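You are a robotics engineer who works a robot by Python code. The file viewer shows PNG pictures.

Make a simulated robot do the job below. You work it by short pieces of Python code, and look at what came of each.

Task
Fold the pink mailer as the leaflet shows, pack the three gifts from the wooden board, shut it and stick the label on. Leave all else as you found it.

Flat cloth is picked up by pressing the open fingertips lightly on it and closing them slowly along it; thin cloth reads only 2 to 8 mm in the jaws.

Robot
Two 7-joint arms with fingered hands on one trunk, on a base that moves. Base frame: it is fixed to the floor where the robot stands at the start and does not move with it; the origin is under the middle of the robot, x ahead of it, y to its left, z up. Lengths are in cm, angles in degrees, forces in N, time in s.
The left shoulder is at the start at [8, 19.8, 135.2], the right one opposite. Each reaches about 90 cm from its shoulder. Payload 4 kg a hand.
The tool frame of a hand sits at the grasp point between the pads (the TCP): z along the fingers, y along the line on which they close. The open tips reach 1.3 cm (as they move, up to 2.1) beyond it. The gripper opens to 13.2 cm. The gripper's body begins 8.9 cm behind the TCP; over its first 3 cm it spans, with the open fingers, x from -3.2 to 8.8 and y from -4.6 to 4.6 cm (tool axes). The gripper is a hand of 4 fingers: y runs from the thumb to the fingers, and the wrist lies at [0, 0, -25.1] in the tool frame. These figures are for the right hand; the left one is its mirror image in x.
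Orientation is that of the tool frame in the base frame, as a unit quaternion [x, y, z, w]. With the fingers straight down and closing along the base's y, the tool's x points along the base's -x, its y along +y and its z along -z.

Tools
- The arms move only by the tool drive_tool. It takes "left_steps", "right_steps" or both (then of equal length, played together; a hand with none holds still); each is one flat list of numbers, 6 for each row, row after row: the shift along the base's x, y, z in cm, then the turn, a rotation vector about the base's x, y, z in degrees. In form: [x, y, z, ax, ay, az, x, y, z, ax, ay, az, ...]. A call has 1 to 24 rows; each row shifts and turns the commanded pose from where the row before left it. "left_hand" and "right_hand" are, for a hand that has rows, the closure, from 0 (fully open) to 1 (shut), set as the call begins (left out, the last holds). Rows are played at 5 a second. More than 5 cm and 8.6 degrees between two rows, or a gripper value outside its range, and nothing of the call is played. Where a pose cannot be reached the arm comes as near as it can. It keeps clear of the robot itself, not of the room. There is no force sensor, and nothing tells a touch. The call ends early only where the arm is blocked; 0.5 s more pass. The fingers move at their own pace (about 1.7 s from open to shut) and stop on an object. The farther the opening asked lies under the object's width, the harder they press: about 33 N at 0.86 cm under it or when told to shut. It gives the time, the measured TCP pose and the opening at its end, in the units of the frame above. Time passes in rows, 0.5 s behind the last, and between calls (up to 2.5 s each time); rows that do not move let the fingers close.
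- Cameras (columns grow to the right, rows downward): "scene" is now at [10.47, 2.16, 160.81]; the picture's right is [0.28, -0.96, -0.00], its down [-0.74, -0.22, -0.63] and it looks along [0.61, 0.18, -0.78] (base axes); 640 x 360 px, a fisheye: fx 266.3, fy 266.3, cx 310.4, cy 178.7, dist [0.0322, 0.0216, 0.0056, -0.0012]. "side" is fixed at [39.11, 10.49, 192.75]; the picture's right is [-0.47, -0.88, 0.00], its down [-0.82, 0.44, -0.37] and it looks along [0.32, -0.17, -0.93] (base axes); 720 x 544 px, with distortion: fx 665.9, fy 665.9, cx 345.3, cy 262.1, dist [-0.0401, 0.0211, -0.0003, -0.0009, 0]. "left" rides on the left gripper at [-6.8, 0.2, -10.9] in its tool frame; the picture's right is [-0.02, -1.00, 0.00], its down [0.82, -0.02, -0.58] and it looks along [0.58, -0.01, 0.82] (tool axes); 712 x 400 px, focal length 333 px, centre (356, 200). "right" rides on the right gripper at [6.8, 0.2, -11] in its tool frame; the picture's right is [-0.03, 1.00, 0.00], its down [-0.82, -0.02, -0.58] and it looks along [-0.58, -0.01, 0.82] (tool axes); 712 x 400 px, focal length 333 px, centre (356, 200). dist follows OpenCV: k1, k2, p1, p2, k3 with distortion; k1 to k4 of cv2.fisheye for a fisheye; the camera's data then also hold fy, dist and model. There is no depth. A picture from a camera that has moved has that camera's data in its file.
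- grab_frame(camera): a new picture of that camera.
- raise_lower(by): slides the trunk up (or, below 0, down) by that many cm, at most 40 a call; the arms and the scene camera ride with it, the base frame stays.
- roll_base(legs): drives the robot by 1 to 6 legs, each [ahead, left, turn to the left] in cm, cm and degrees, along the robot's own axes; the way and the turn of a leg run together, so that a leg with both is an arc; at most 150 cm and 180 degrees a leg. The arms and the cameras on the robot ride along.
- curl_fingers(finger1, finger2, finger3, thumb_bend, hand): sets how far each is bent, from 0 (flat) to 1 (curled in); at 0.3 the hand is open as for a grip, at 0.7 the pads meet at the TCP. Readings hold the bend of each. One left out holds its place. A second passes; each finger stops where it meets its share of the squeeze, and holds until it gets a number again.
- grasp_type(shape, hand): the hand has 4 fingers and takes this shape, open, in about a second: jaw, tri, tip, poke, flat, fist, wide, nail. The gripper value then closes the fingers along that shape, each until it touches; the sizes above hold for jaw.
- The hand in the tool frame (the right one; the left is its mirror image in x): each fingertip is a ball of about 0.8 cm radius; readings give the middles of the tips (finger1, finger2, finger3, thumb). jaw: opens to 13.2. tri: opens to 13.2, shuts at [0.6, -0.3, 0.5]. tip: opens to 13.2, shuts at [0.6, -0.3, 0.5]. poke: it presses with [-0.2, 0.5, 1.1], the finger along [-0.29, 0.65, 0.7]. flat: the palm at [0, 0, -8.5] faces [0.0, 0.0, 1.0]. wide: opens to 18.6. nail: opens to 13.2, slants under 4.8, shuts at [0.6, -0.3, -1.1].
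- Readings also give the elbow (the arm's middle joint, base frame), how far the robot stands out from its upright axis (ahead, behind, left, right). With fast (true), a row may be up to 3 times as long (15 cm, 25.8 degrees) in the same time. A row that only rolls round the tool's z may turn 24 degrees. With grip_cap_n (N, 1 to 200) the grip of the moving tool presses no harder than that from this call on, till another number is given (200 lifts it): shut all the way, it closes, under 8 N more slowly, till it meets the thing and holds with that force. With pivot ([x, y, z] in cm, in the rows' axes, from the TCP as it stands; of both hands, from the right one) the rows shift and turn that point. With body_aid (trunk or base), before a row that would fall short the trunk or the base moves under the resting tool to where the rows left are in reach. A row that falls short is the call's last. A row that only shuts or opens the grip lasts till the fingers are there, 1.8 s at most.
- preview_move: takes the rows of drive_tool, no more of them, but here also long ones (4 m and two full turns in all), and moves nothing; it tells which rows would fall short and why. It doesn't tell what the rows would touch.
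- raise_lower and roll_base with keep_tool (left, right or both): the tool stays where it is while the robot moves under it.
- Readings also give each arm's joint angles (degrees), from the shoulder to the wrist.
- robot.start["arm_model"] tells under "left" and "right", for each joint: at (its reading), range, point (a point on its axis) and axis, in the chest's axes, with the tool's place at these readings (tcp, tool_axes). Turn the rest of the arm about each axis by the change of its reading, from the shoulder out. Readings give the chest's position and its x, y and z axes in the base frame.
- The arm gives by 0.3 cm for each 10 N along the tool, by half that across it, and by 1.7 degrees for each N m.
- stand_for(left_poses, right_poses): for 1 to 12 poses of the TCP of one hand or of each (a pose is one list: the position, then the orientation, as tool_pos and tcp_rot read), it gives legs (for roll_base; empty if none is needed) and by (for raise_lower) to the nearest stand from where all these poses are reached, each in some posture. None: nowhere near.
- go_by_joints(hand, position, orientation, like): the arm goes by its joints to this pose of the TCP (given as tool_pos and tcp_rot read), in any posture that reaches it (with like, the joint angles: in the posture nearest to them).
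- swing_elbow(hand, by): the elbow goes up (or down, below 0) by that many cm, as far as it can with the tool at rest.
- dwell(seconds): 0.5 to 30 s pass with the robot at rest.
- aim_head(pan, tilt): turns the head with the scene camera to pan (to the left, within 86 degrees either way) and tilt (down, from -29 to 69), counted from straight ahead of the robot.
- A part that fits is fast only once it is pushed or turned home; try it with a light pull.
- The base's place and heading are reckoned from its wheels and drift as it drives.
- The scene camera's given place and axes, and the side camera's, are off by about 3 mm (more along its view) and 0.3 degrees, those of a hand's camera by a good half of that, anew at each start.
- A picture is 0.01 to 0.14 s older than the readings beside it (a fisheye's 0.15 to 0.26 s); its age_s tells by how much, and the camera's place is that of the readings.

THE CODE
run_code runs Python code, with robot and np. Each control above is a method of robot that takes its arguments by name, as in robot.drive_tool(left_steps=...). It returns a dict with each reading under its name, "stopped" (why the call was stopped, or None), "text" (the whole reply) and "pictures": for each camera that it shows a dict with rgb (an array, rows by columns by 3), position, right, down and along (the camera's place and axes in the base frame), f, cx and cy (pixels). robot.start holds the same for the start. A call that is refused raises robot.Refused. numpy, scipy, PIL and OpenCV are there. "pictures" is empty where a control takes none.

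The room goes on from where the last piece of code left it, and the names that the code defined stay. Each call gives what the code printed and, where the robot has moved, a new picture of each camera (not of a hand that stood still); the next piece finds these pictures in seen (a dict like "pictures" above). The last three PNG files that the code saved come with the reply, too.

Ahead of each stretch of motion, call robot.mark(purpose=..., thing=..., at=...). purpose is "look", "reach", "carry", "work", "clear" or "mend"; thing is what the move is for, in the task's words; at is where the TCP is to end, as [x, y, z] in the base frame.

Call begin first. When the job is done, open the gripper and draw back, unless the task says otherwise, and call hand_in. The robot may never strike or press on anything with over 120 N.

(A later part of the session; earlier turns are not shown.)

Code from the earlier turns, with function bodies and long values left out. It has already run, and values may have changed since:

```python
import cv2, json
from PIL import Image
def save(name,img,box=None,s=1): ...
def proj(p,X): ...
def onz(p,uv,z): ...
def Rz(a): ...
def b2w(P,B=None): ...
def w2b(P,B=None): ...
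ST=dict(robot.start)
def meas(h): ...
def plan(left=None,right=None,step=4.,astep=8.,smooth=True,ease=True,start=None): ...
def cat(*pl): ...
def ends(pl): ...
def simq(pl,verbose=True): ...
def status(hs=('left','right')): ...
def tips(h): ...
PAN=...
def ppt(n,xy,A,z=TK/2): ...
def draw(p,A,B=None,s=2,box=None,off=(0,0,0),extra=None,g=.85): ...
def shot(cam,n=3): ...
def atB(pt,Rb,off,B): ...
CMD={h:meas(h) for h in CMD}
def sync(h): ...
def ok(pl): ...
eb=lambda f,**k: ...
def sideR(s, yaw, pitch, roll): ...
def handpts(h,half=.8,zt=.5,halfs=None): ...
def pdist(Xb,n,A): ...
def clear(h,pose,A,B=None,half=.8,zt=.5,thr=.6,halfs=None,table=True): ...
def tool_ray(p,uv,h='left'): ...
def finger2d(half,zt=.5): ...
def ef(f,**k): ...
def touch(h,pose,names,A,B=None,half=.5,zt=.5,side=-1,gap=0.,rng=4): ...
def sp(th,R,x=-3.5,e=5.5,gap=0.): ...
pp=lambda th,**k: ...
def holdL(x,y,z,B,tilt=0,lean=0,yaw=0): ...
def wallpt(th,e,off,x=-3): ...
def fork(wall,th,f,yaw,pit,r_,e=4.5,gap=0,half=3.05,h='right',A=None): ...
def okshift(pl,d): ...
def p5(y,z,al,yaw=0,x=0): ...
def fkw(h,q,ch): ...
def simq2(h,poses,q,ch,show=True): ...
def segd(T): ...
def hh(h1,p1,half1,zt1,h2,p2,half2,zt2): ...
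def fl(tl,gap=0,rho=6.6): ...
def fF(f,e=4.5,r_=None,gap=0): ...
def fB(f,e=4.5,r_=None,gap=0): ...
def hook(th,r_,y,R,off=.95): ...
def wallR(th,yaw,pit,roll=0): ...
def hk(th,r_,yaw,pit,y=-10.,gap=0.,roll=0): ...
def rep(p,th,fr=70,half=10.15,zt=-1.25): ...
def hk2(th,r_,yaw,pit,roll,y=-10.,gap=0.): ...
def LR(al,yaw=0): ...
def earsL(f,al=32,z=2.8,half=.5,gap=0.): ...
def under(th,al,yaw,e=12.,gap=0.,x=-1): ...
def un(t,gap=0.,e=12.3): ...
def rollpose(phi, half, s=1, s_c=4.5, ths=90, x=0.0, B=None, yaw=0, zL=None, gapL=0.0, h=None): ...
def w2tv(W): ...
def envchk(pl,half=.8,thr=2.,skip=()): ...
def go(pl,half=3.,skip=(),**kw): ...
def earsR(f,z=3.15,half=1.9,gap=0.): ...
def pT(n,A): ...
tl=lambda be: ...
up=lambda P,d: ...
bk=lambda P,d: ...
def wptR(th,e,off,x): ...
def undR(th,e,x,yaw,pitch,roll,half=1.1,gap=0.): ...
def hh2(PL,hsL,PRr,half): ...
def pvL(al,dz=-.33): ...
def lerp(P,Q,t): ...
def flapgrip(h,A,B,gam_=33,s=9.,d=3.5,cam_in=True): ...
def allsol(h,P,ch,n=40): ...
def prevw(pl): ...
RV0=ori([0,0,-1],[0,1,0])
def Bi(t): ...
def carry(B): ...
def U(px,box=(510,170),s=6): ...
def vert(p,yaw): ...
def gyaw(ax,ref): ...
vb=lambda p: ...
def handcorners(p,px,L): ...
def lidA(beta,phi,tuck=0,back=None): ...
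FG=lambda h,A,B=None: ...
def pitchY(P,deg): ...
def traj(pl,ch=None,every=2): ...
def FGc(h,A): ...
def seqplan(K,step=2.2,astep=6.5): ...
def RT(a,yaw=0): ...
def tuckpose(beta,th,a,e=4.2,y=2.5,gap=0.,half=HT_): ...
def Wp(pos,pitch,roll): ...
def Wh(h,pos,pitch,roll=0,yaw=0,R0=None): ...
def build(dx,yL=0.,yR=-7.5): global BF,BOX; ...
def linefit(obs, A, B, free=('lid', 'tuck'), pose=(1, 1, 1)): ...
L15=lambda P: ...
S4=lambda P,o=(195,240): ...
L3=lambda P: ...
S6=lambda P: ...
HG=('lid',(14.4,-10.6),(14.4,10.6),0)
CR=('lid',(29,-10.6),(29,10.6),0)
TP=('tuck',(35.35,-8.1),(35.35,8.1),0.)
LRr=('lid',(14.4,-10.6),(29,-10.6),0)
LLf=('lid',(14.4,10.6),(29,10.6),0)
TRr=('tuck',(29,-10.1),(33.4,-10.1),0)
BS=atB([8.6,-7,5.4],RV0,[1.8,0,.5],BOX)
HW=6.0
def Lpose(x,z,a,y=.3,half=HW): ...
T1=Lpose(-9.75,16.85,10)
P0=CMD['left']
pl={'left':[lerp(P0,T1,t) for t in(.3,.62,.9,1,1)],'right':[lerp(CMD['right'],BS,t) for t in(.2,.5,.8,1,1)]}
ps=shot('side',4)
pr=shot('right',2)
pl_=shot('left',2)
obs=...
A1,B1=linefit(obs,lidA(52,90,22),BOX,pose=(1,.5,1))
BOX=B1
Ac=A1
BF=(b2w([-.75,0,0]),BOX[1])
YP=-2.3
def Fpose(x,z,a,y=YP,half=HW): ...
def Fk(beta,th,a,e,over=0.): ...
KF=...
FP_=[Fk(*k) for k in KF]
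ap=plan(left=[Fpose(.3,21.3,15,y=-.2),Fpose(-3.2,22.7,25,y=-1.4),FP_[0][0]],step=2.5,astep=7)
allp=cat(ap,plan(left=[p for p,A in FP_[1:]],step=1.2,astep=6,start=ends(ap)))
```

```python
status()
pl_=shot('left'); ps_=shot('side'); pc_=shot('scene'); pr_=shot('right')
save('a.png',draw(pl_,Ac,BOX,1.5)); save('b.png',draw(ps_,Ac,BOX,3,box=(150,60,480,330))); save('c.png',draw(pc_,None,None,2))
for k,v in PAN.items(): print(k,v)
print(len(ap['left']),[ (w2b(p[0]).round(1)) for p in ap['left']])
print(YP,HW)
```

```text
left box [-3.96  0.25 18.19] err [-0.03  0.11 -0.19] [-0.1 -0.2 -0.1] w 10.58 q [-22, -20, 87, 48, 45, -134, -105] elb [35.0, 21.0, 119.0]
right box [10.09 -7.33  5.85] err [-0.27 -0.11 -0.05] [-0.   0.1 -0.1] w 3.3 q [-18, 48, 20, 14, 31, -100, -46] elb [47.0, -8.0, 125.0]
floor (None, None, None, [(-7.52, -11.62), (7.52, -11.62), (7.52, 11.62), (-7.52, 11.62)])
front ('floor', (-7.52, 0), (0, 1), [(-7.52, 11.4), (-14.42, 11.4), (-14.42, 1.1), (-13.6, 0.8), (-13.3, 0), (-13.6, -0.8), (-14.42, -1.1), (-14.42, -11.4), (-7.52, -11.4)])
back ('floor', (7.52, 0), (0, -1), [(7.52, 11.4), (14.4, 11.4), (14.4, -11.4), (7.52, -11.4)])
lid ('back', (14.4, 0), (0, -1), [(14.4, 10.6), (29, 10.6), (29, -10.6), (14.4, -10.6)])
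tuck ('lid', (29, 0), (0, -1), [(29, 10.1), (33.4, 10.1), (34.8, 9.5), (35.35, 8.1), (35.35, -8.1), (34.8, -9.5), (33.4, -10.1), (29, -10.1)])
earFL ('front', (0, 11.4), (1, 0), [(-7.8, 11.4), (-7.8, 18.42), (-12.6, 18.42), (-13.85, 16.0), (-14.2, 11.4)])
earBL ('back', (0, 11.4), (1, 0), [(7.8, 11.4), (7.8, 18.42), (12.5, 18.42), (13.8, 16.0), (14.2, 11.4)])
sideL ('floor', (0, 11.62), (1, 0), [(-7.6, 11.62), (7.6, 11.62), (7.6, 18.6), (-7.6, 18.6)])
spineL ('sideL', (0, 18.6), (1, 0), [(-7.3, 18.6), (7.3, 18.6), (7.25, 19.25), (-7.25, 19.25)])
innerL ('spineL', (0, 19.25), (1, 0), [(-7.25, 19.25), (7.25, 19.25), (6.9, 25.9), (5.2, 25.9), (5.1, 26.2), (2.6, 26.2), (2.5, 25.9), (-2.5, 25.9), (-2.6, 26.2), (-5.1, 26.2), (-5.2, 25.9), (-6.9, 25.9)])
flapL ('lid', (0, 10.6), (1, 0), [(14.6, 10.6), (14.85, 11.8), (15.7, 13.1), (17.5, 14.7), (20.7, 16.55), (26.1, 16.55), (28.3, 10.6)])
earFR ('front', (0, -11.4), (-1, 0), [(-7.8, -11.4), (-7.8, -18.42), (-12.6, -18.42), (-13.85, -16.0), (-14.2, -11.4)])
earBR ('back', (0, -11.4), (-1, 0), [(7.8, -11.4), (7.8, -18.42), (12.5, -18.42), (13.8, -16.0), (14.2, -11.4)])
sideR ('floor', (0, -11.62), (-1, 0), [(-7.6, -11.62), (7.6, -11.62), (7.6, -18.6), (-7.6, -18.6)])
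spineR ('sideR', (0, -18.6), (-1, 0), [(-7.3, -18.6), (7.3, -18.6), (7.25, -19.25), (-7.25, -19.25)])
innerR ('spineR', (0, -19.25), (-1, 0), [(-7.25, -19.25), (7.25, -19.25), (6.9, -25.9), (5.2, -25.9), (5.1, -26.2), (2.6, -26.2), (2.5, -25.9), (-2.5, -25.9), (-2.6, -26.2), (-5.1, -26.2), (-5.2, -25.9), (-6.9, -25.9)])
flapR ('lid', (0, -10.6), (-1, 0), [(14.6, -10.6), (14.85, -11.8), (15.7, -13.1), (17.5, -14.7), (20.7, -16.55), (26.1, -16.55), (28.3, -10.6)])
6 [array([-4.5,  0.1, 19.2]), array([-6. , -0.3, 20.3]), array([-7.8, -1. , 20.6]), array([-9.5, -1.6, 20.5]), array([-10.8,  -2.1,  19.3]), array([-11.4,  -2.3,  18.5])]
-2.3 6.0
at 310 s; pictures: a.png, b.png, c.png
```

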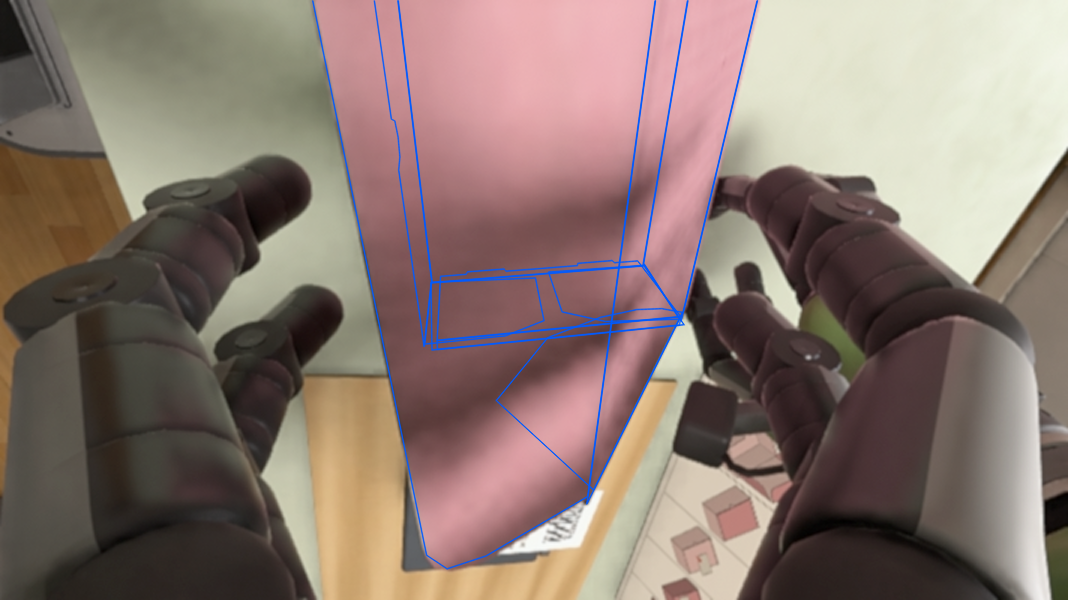

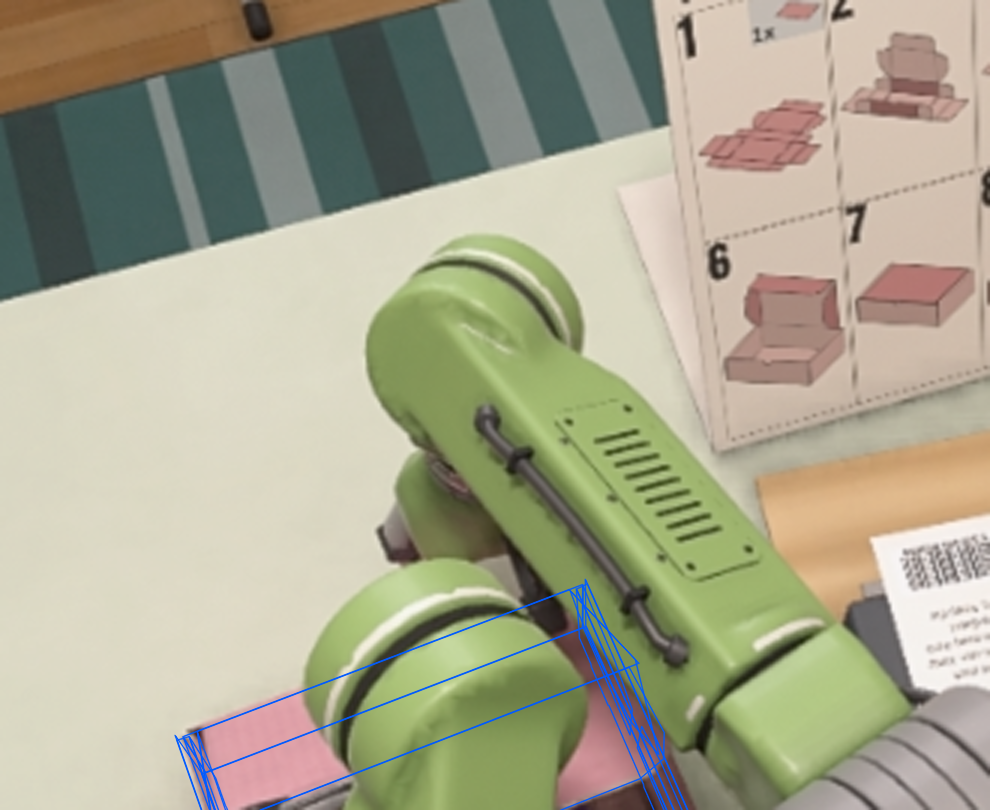

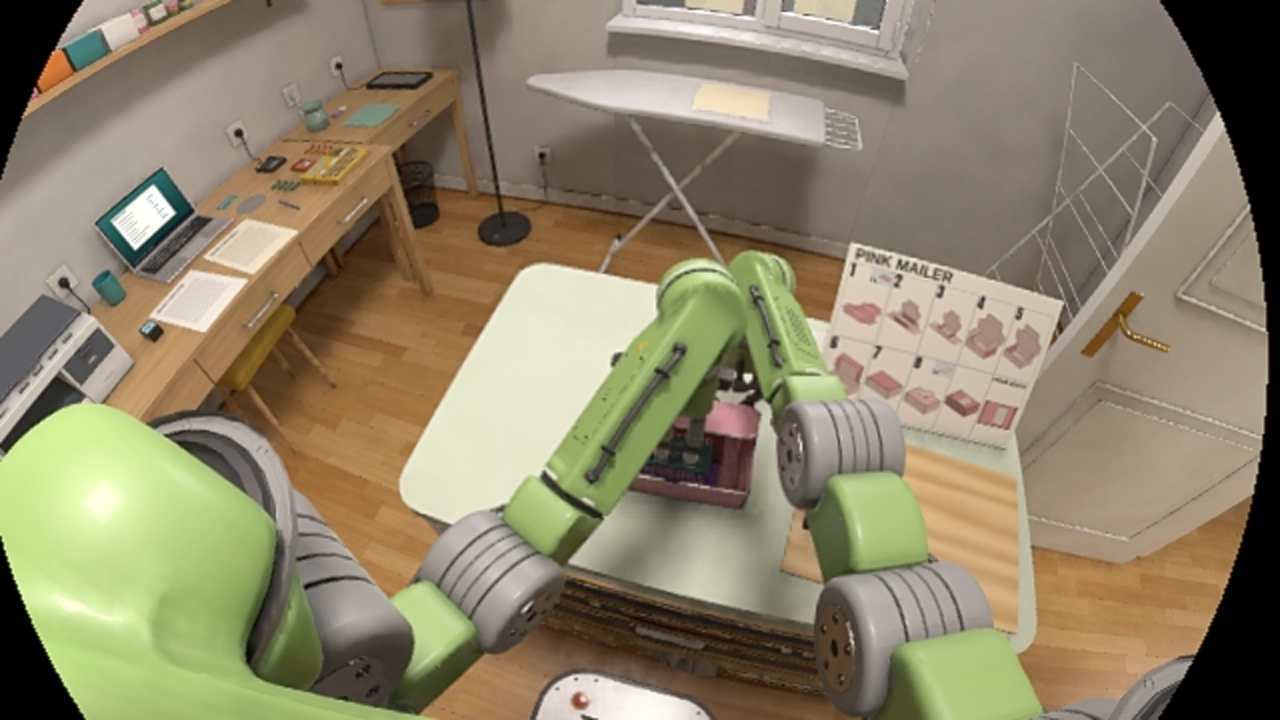

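```python
def side_plot(items,name='a.png',cols=4,sc=11,xr=(-28,14),zr=(-2,34),B=None):
    B=B or BOX; ims=[]
    for it in items:
        h,pose,A,half=it[:4]
        W,H=int((xr[1]-xr[0])*sc),int((zr[1]-zr[0])*sc); im=np.full((H,W,3),255,np.uint8)
        f=lambda x,z:(int((x-xr[0])*sc),int((zr[1]-z)*sc))
        cv2.line(im,f(xr[0],0),f(xr[1],0),(0,0,0),1)
        for n in ['floor','front','back','lid','tuck','flapL']:
            X=ppt(n,PAN[n][3],A)
            if n in('front','floor'): X=X+[-.75,0,0]*np.array([1,0,0])
            for i in range(len(X)): cv2.line(im,f(X[i,0],X[i,2]),f(X[(i+1)%len(X),0],X[(i+1)%len(X),2]),(220,60,120),1)
        P,Rr,N=handpts(h,half,.5); Xb=(pose[0]+P@pose[1].T-B[0])@Rz(B[1])
        for x,r in zip(Xb,Rr): cv2.circle(im,f(x[0],x[2]),int(r*sc),(60,60,60),1)
        if len(it)>4: cv2.putText(im,it[4],(5,15),0,.5,(0,0,200),1)
        ims.append(im)
    while len(ims)%cols: ims.append(ims[0]*0+255)
    Image.fromarray(np.vstack([np.hstack(ims[i:i+cols]) for i in range(0,len(ims),cols)])).save(name)
side_plot([('left',CMD['left'],Ac,HW,'now')]+[('left',p,A,HW,str(k[:3])) for (p,A),k in zip(FP_,KF)],sc=8)
```

```text
at 310 s; pictures: a.png
```

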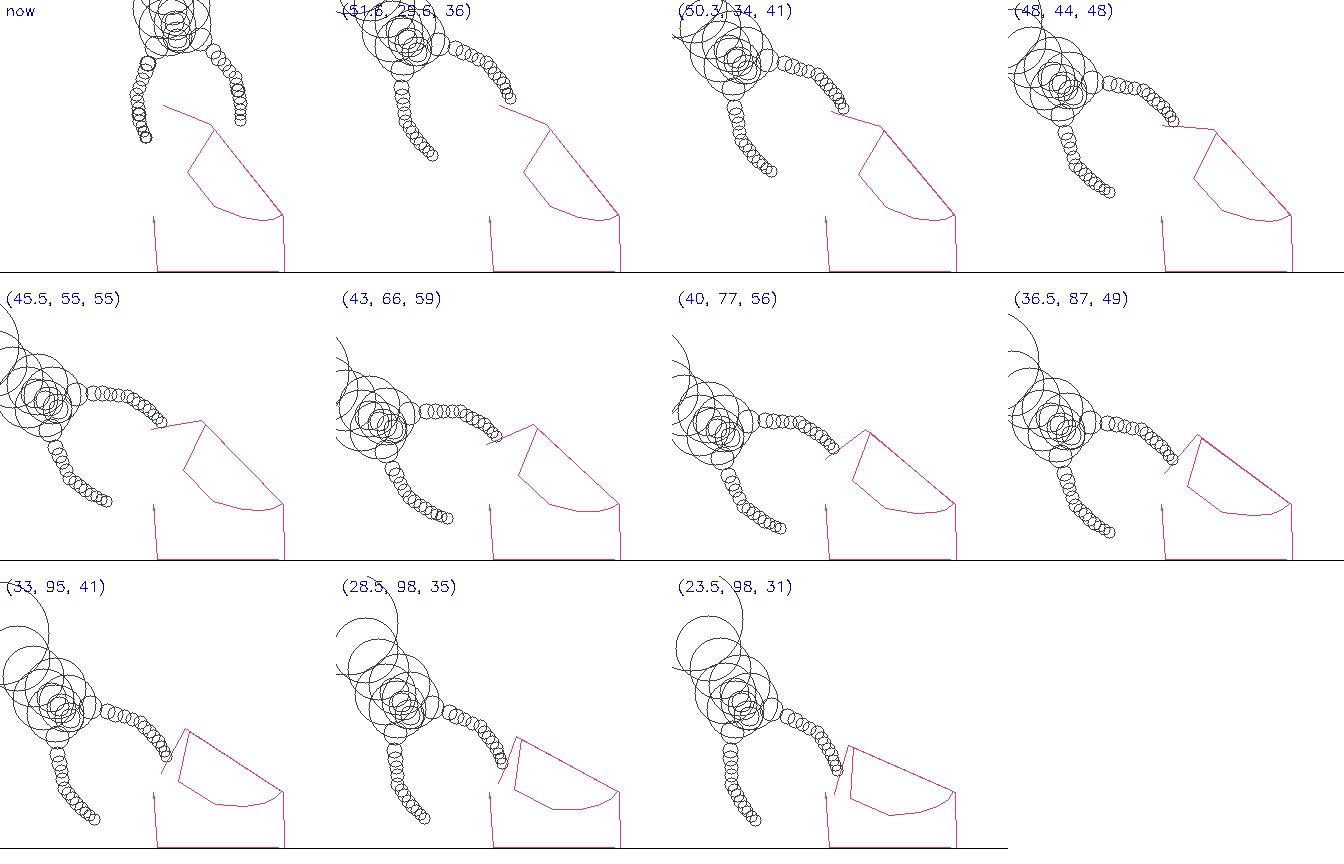

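```python
p1=plan(left=[p for p,A in FP_[1:5]],step=1.2,astep=6,start=ends(ap))
pl=cat(ap,p1); print(len(pl['left']))
robot.mark(purpose='work',thing='tuck flap of the pink mailer',at=pl['left'][-1][0].round(1).tolist())
r=go(pl,half=HW); status()
pl_=shot('left'); pr_=shot('right'); pc_=shot('scene')
A_=FP_[4][1]
save('a.png',draw(pl_,A_,BOX,1.5)); save('b.png',draw(pr_,A_,BOX,1.5)); save('c.png',draw(pc_,A_,BOX,5,box=(270,150,430,290)))
```

```text
14
left box [-11.42  -2.18  10.83] err [0.01 0.12 0.22] [ 0.2 -0.4 -0.1] w 10.39 q [-57, -47, 53, 89, -31, -82, -86] elb [23.0, 33.0, 110.0]
left box [-11.42  -2.18  10.83] err [0.01 0.12 0.22] [ 0.2 -0.4 -0.1] w 10.39 q [-57, -47, 53, 89, -31, -82, -86] elb [23.0, 33.0, 110.0]
right box [10.24 -7.21  5.97] err [-0.12  0.01  0.07] [-0.   0.1 -0.1] w 3.3 q [-18, 48, 21, 13, 30, -99, -46] elb [48.0, -8.0, 124.0]
at 313 s; pictures: scene, left, side, a.png, b.png, c.png
```

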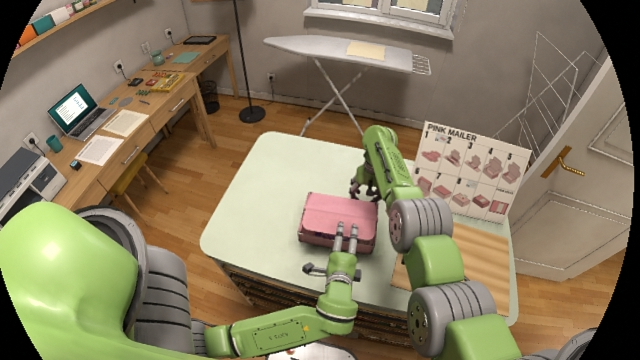

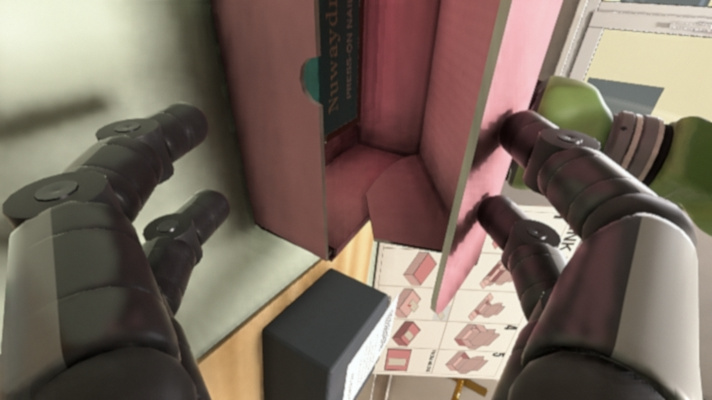

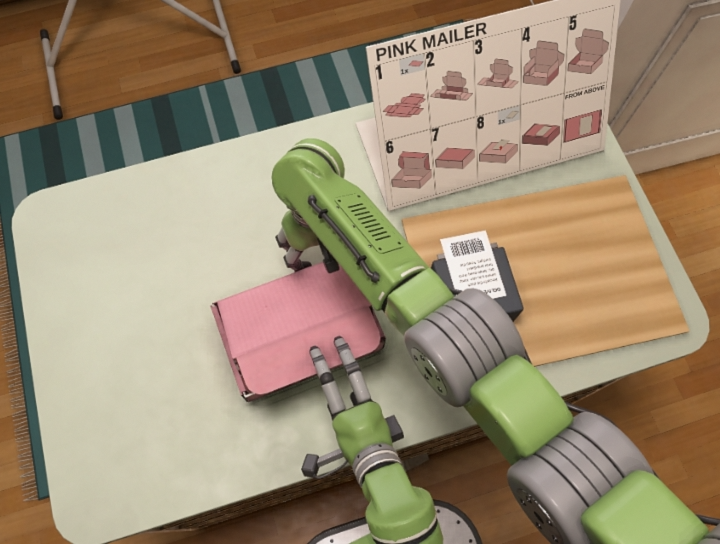

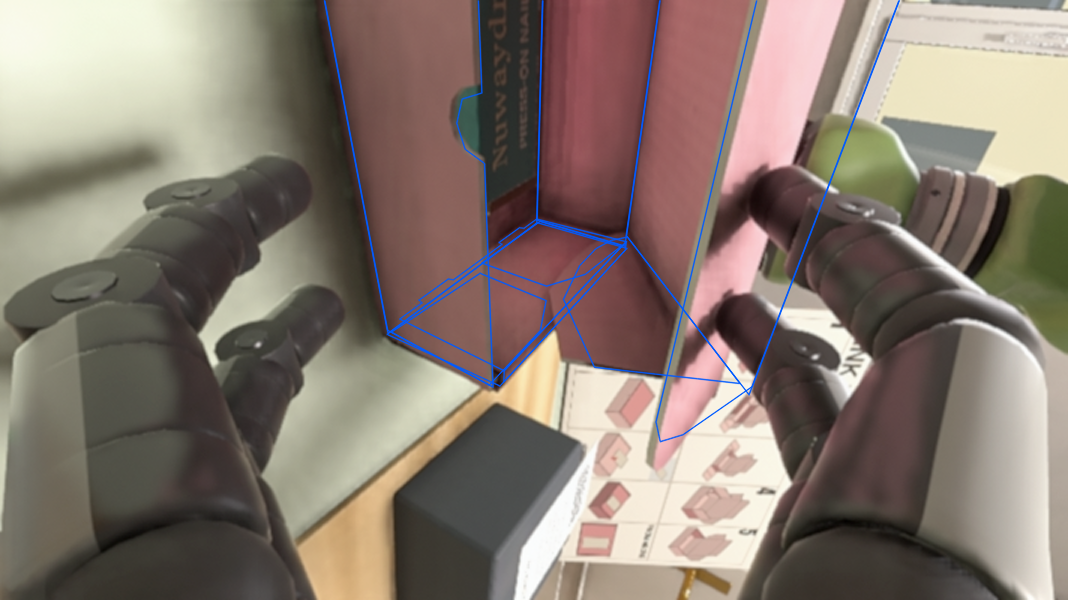

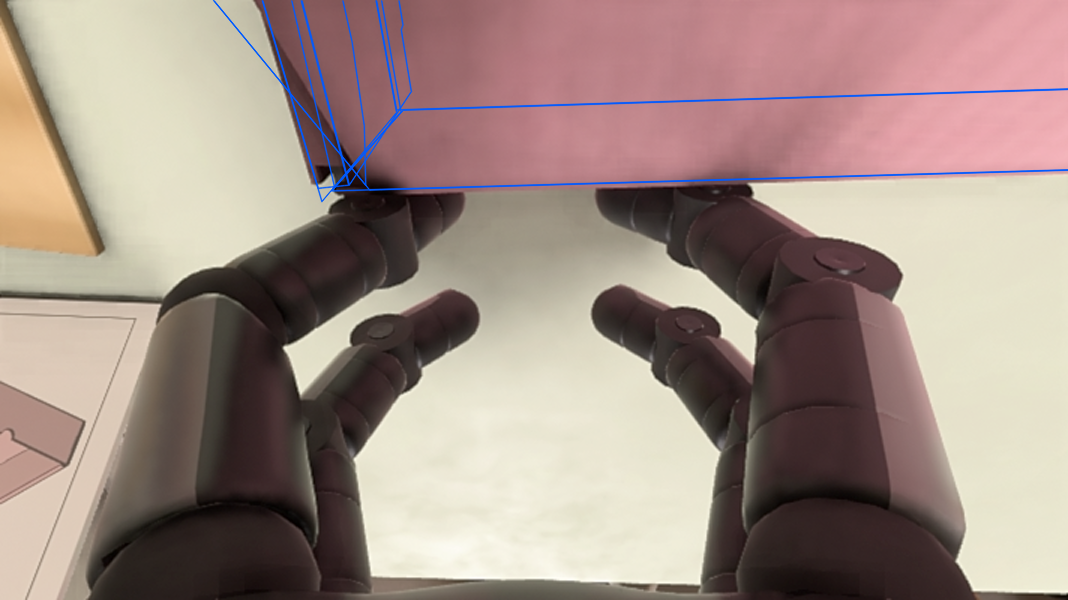

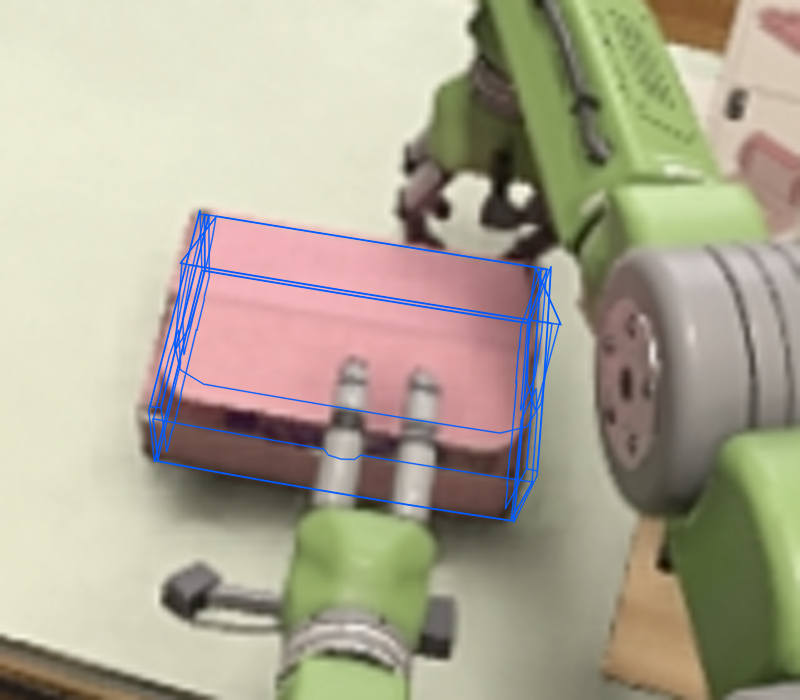

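```python
ps_=shot('side')
print(HG,CR,TP,LRr,LLf,TRr)
save('a.png',draw(ps_,None,BOX,5,box=(195,250,400,410))); save('b.png',draw(pl_,None,BOX,3,box=(300,0,600,330)))
save('c.png',draw(ps_,A_,BOX,5,box=(195,250,400,410)))
print(w2b(tips('left')).round(2))
```

```text
('lid', (14.4, -10.6), (14.4, 10.6), 0) ('lid', (29, -10.6), (29, 10.6), 0) ('tuck', (35.35, -8.1), (35.35, 8.1), 0.0) ('lid', (14.4, -10.6), (29, -10.6), 0) ('lid', (14.4, 10.6), (29, 10.6), 0) ('tuck', (29, -10.1), (33.4, -10.1), 0)
[[-14.06  -0.4    5.41]
 [-14.04  -3.99   5.39]
 [ -7.97  -4.    15.8 ]
 [ -7.96  -0.44  15.72]]
at 313 s; pictures: a.png, b.png, c.png
```

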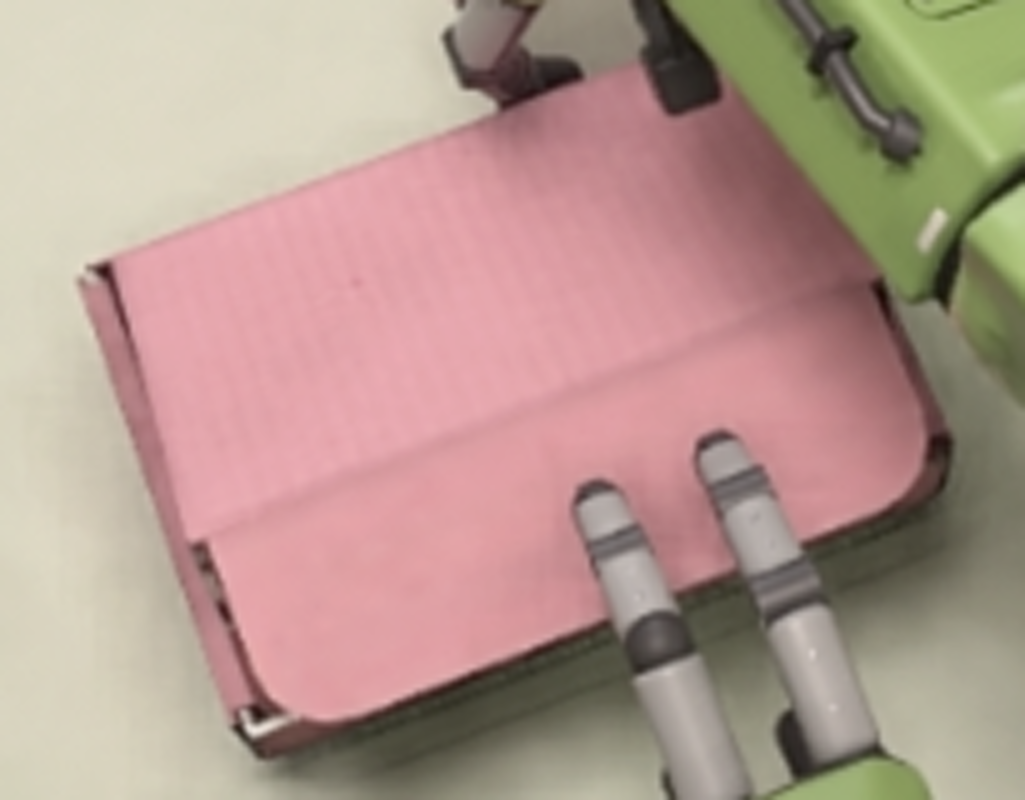

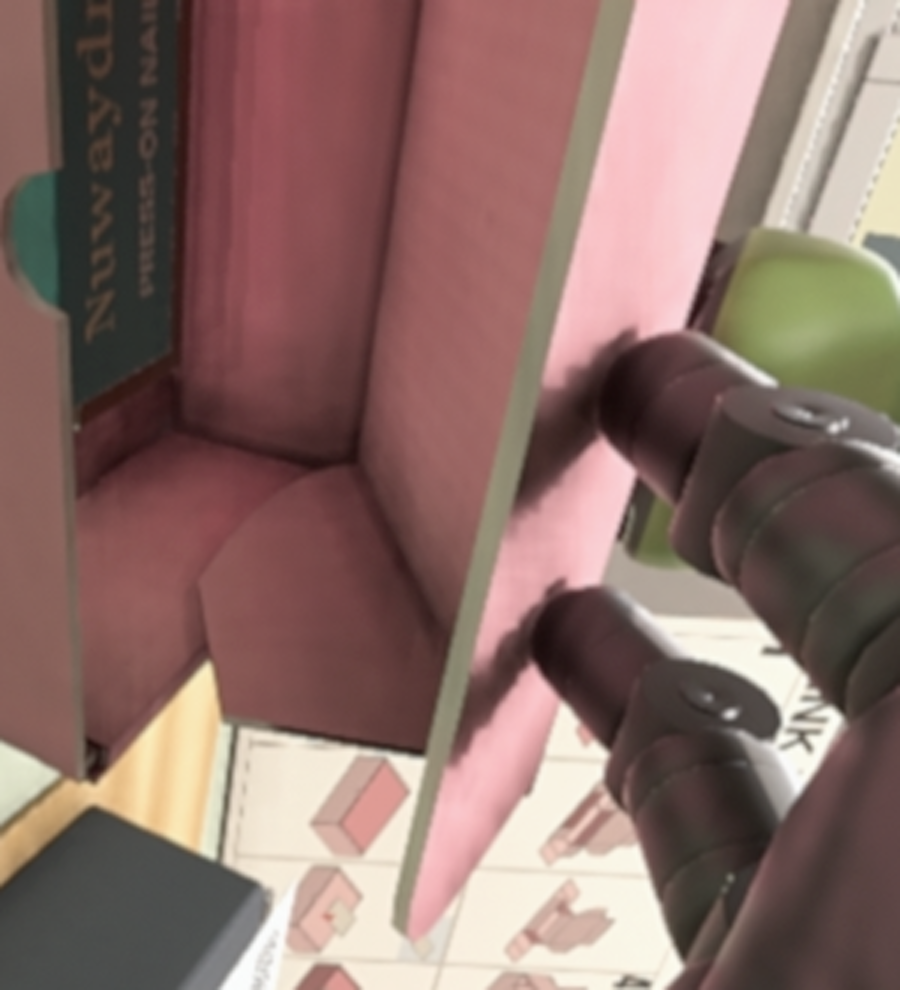

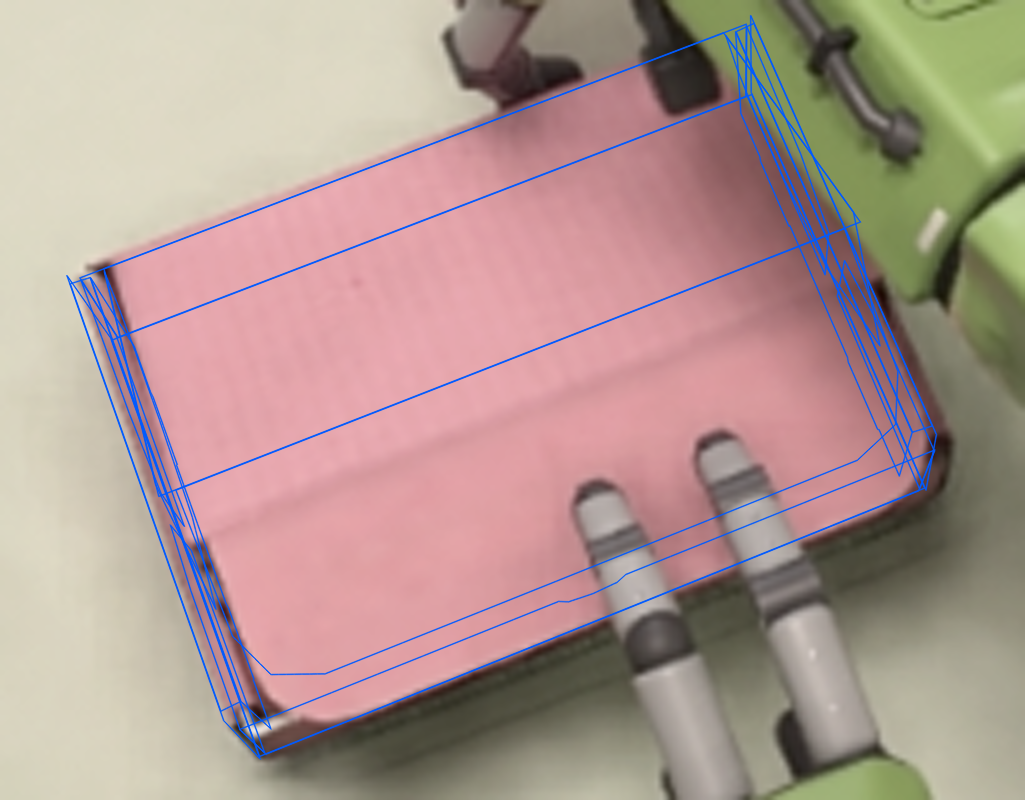

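```python
def C(px,o,s): return (np.array(px,float)+.5)/s-.5+np.array(o)
obs=[(pl_,*TP,C([(633,0),(560,280),(480,600),(415,900)],(300,0),3)),(pl_,*CR,C([(790,0),(735,165),(610,560),(555,720)],(300,0),3)),
(pl_,'lid',(14.4,-10.6),(14.4,10.6),.2,C([(417,5),(385,220),(360,440)],(300,0),3)),
(ps_,*TP,C([(370,714),(580,632),(820,541)],(195,250),5)),(ps_,*HG,C([(130,256),(480,119)],(195,250),5)),(ps_,*CR,C([(205,540),(880,280)],(195,250),5))]
A1,B1=linefit(obs,A_,BOX)
save('a.png',draw(pl_,A1,B1,1.5)); save('b.png',draw(ps_,A1,B1,5,box=(195,250,400,410)))
print(ppt('tuck',[[29,0],[35.35,0]],A1,0).round(2))
R_,t_=pT('tuck',A1); print(((w2b(tips('left'),B1)-t_)@R_).round(2))
```

```text
res [ 0.01 -0.02 -0.03  0.07  0.06  0.04  0.08  0.04  0.1   0.06  0.22 -0.
 -0.03 -0.1   0.05  0.15 -0.12 -0.15] d [-0.14  0.96 -0.31] beta 36.4 {'lid': np.float64(52.6), 'tuck': np.float64(43.9)}
[[ -4.37   0.    15.74]
 [-10.66   0.    14.9 ]]
[[39.82 -1.43  8.98]
 [39.78 -5.02  9.  ]
 [32.4  -5.   -0.52]
 [32.42 -1.44 -0.44]]
at 313 s; pictures: a.png, b.png
```

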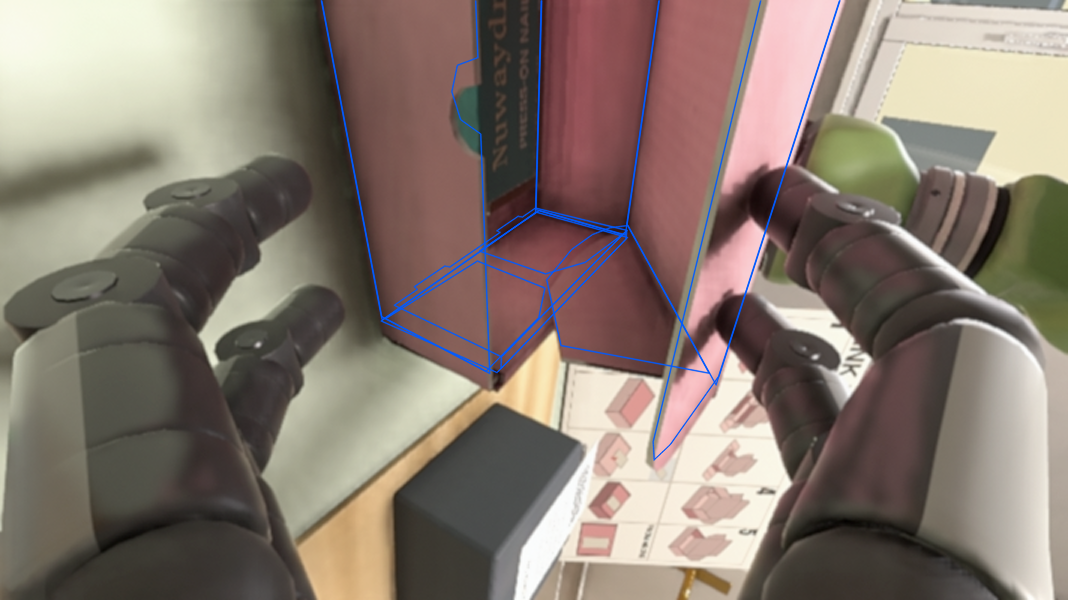

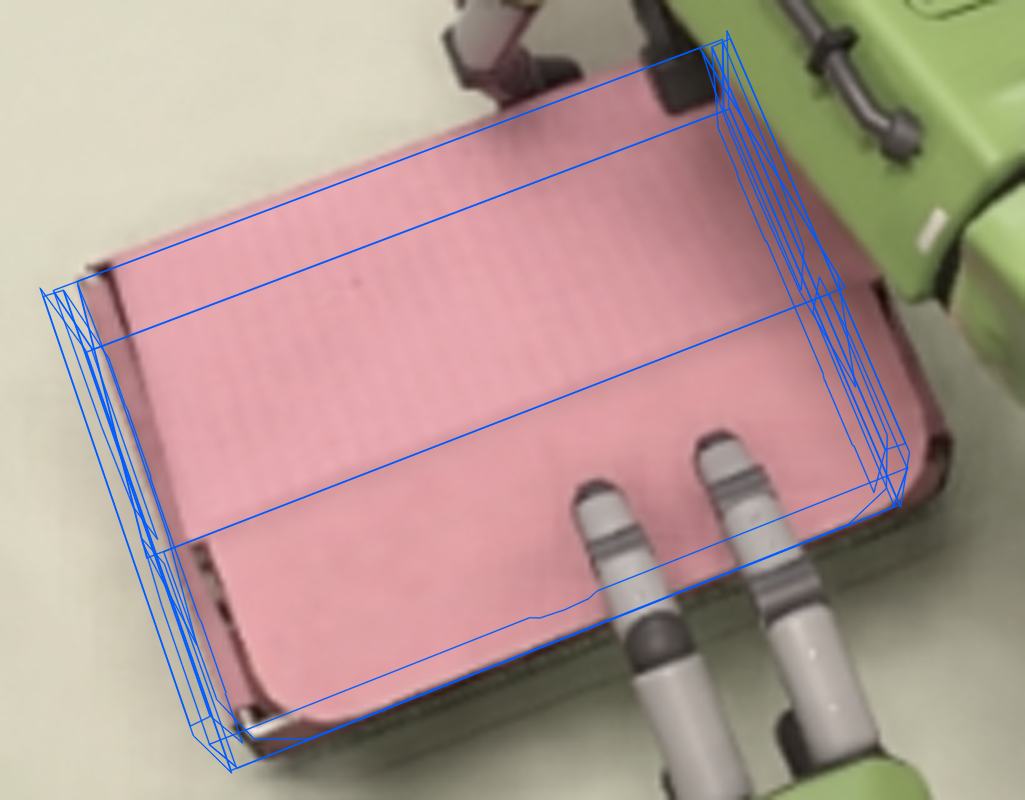

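```python
def bc(beta,th,e): return ppt('tuck',[29+e,0],lidA(beta,90,th),-.8)[0]
def ballc(): return w2b(CMD['left'][0]+CMD['left'][1]@[0,-HW,.5])
c0=ballc(); d0=c0-bc(36.4,44,3.4); d0[1]=0; print(c0,d0)
W=[]
for b,t,e,a,ov in((36,53,3.28,59,.05),(35.3,64,3.1,59,.1)):
    c=bc(b,t,e)+d0+np.array([.85,0,-.5])*ov; W.append(Fpose(c[0],c[2],a)); print(c.round(2))
pl=plan(left=W,step=.6)
robot.mark(purpose='work',thing='tuck flap of the pink mailer',at=pl['left'][-1][0].round(1).tolist())
r=go(pl,half=HW)
pl_=shot('left'); ps_=shot('side'); A_=lidA(35.3,90,64)
save('a.png',draw(pl_,A_,BOX,3,box=(300,0,600,330))); save('b.png',draw(ps_,A_,BOX,5,box=(195,250,400,410)))
```

```text
[-7.91094133 -2.3        15.49563467] [-0.07025575  0.         -0.58965548]
[-7.84  0.   14.85]
[-7.65  0.   14.08]
left box [-11.14  -2.18   9.32] err [0.04 0.12 0.13] [ 0.  -0.6 -0.2] w 10.43 q [-57, -46, 51, 87, -33, -79, -85] elb [23.0, 33.0, 110.0]
at 315 s; pictures: scene, left, side, a.png, b.png
```

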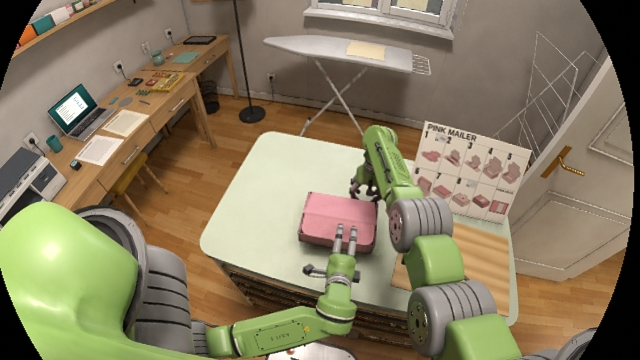

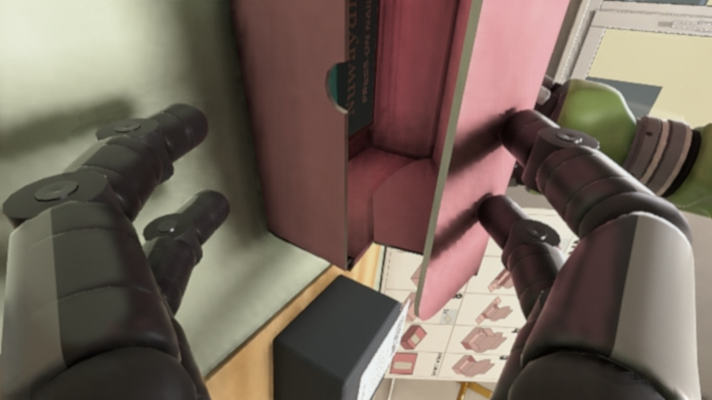

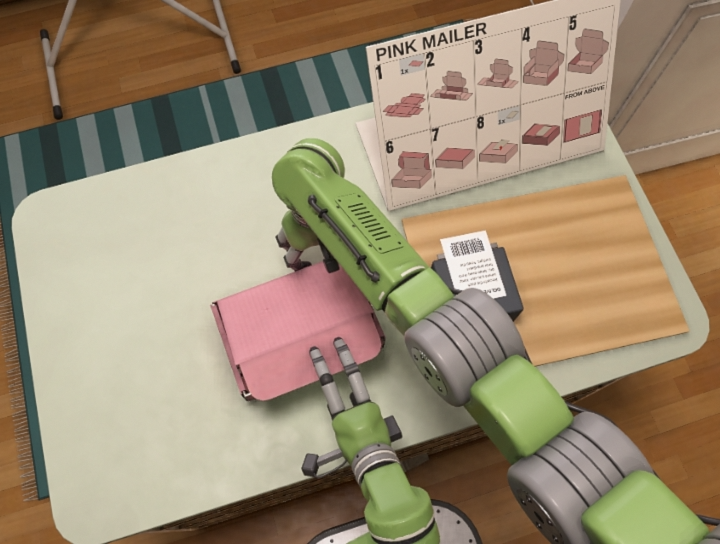

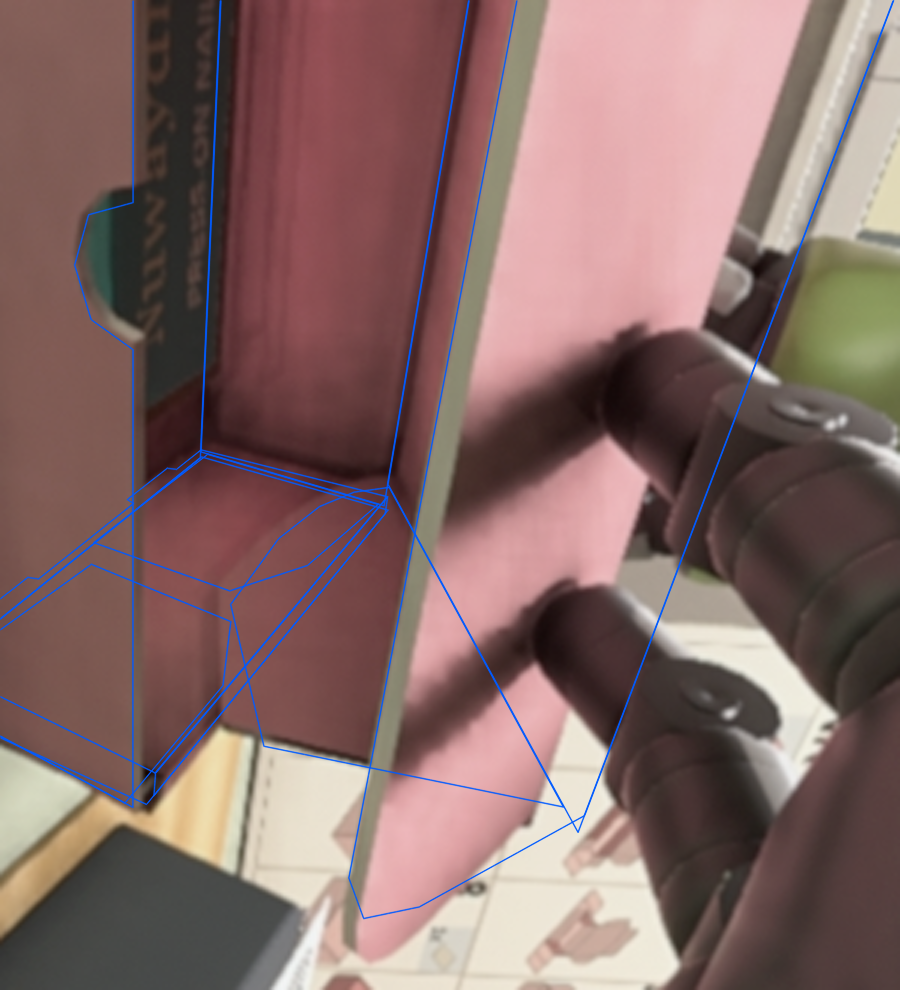

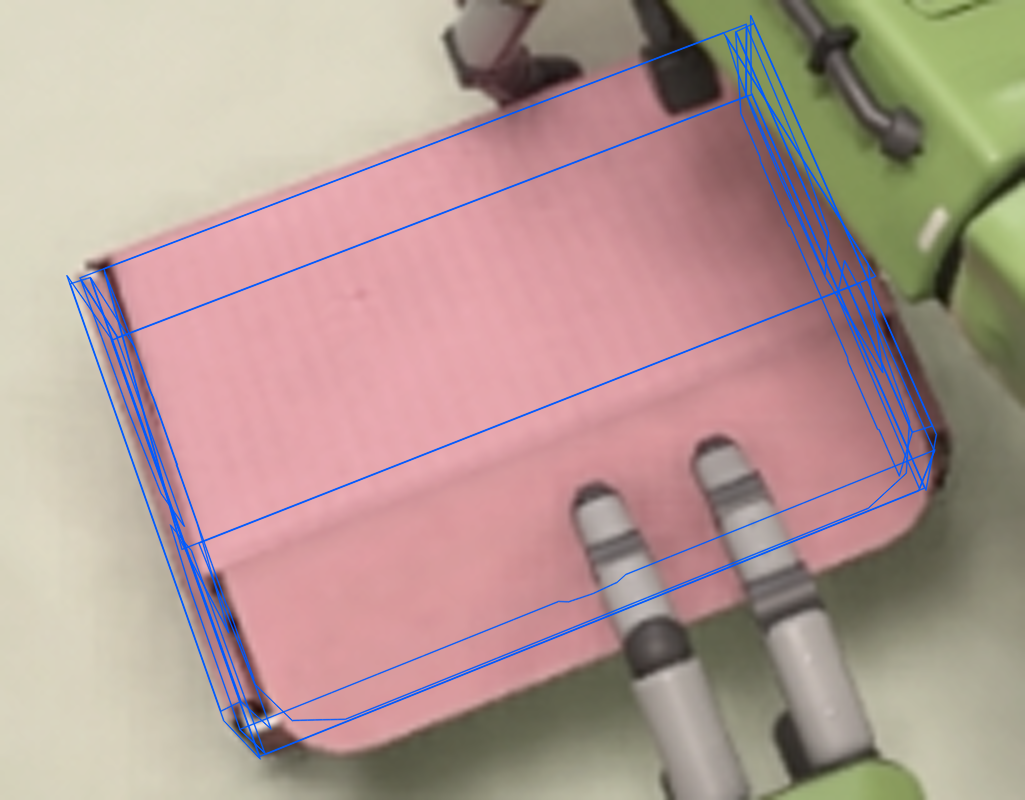

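```python
obs=[(pl_,*TP,C([(547,0),(490,280),(425,600),(360,930)],(300,0),3)),(pl_,*CR,C([(812,0),(745,190),(620,560),(565,730)],(300,0),3)),
(ps_,*TP,C([(390,743),(600,655),(840,563)],(195,250),5)),(ps_,*HG,C([(130,253),(480,118)],(195,250),5)),(ps_,*CR,C([(215,572),(886,315)],(195,250),5))]
A1,B1=linefit(obs,A_,BOX,pose=(1,.05,1))
print(ppt('tuck',[[29,0],[35.35,0]],A1,0).round(2))
R_,t_=pT('tuck',A1); print(((w2b(tips('left'),B1)-t_)@R_).round(2))
save('a.png',draw(pl_,A1,B1,1.5))
print(ST['left_fingertips'], ST.keys())
```

```text
res [-0.03 -0.01  0.01  0.05  0.04  0.01  0.    0.03 -0.02  0.06  0.02  0.05
  0.14 -0.11 -0.13] d [-0.08  0.   -0.52] beta 30.9 {'lid': np.float64(58.1), 'tuck': np.float64(45.9)}
[[ -5.15   0.    14.57]
 [-11.29   0.    12.93]]
[[40.   -0.53  8.12]
 [39.95 -4.12  8.14]
 [31.42 -4.06 -0.37]
 [31.46 -0.5  -0.28]]
[[-1.76, 6.02, 0.48], [1.83, 6.01, 0.51], [1.8, -6.04, 0.44], [-1.76, -5.96, 0.49]] dict_keys(['stopped', 'text', 'clock', 'left_tool_pos', 'left_tcp_rot', 'left_width', 'left_shape', 'left_bend', 'left_fingertips', 'left_joint angles', 'left_elbow', 'right_tool_pos', 'right_tcp_rot', 'right_width', 'right_shape', 'right_bend', 'right_fingertips', 'right_joint angles', 'right_elbow', 'trunk travel left (down, up)', 'robot x, y, heading', 'stands out', 'chest position', 'chest axes', 'head pan, tilt', 'pictures', 'arm_model', "left joints allow a turn about the tool's z of", "right joints allow a turn about the tool's z of", 'stopped in row 6 (right hand)', 'stopped in row 2 (left hand)', 'left hand out of reach, approached as far as the arm can', 'taken', 'stopped in row 6 (left hand)', 'stopped in row 7 (right hand)'])
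at 315 s; pictures: a.png
```

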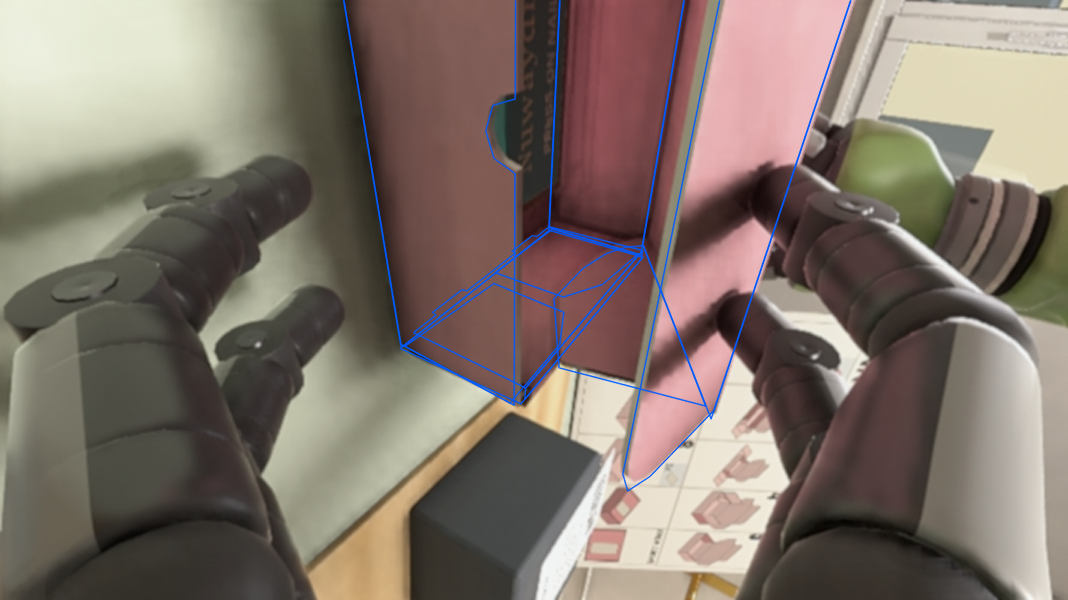

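```python
im=draw(pl_,A1,B1,3,box=(400,40,640,330))
for t in tips('left'):
    u=(proj(pl_,t[None])[0]-[400,40]+.5)*3-.5; d=(t-pl_['position'])@pl_['along']; cv2.circle(im,tuple(u.astype(int)),int(.8*333/d*3),(0,255,0),1)
save('a.png',im)
print(w2b(pl_['position']).round(2))
def rayplane(p,uv,A,B,n='tuck'):
    R_,t_=pT(n,A); o=(w2b(p['position'],B)-t_)@R_
    d=p['along']+p['right']*(uv[0]-p['cx'])/p['f']+p['down']*(uv[1]-p['cy'])/p['f']; d=d@Rz(B[1])@R_
    return o-d*o[2]/d[2]
for q in C([(603,400),(535,635)],(300,0),3): print(rayplane(pl_,q,A1,B1).round(2))
```

```text
[-20.76   4.76  14.96]
[31.77 -0.39  0.  ]
[31.73 -4.08  0.  ]
at 315 s; pictures: a.png
```

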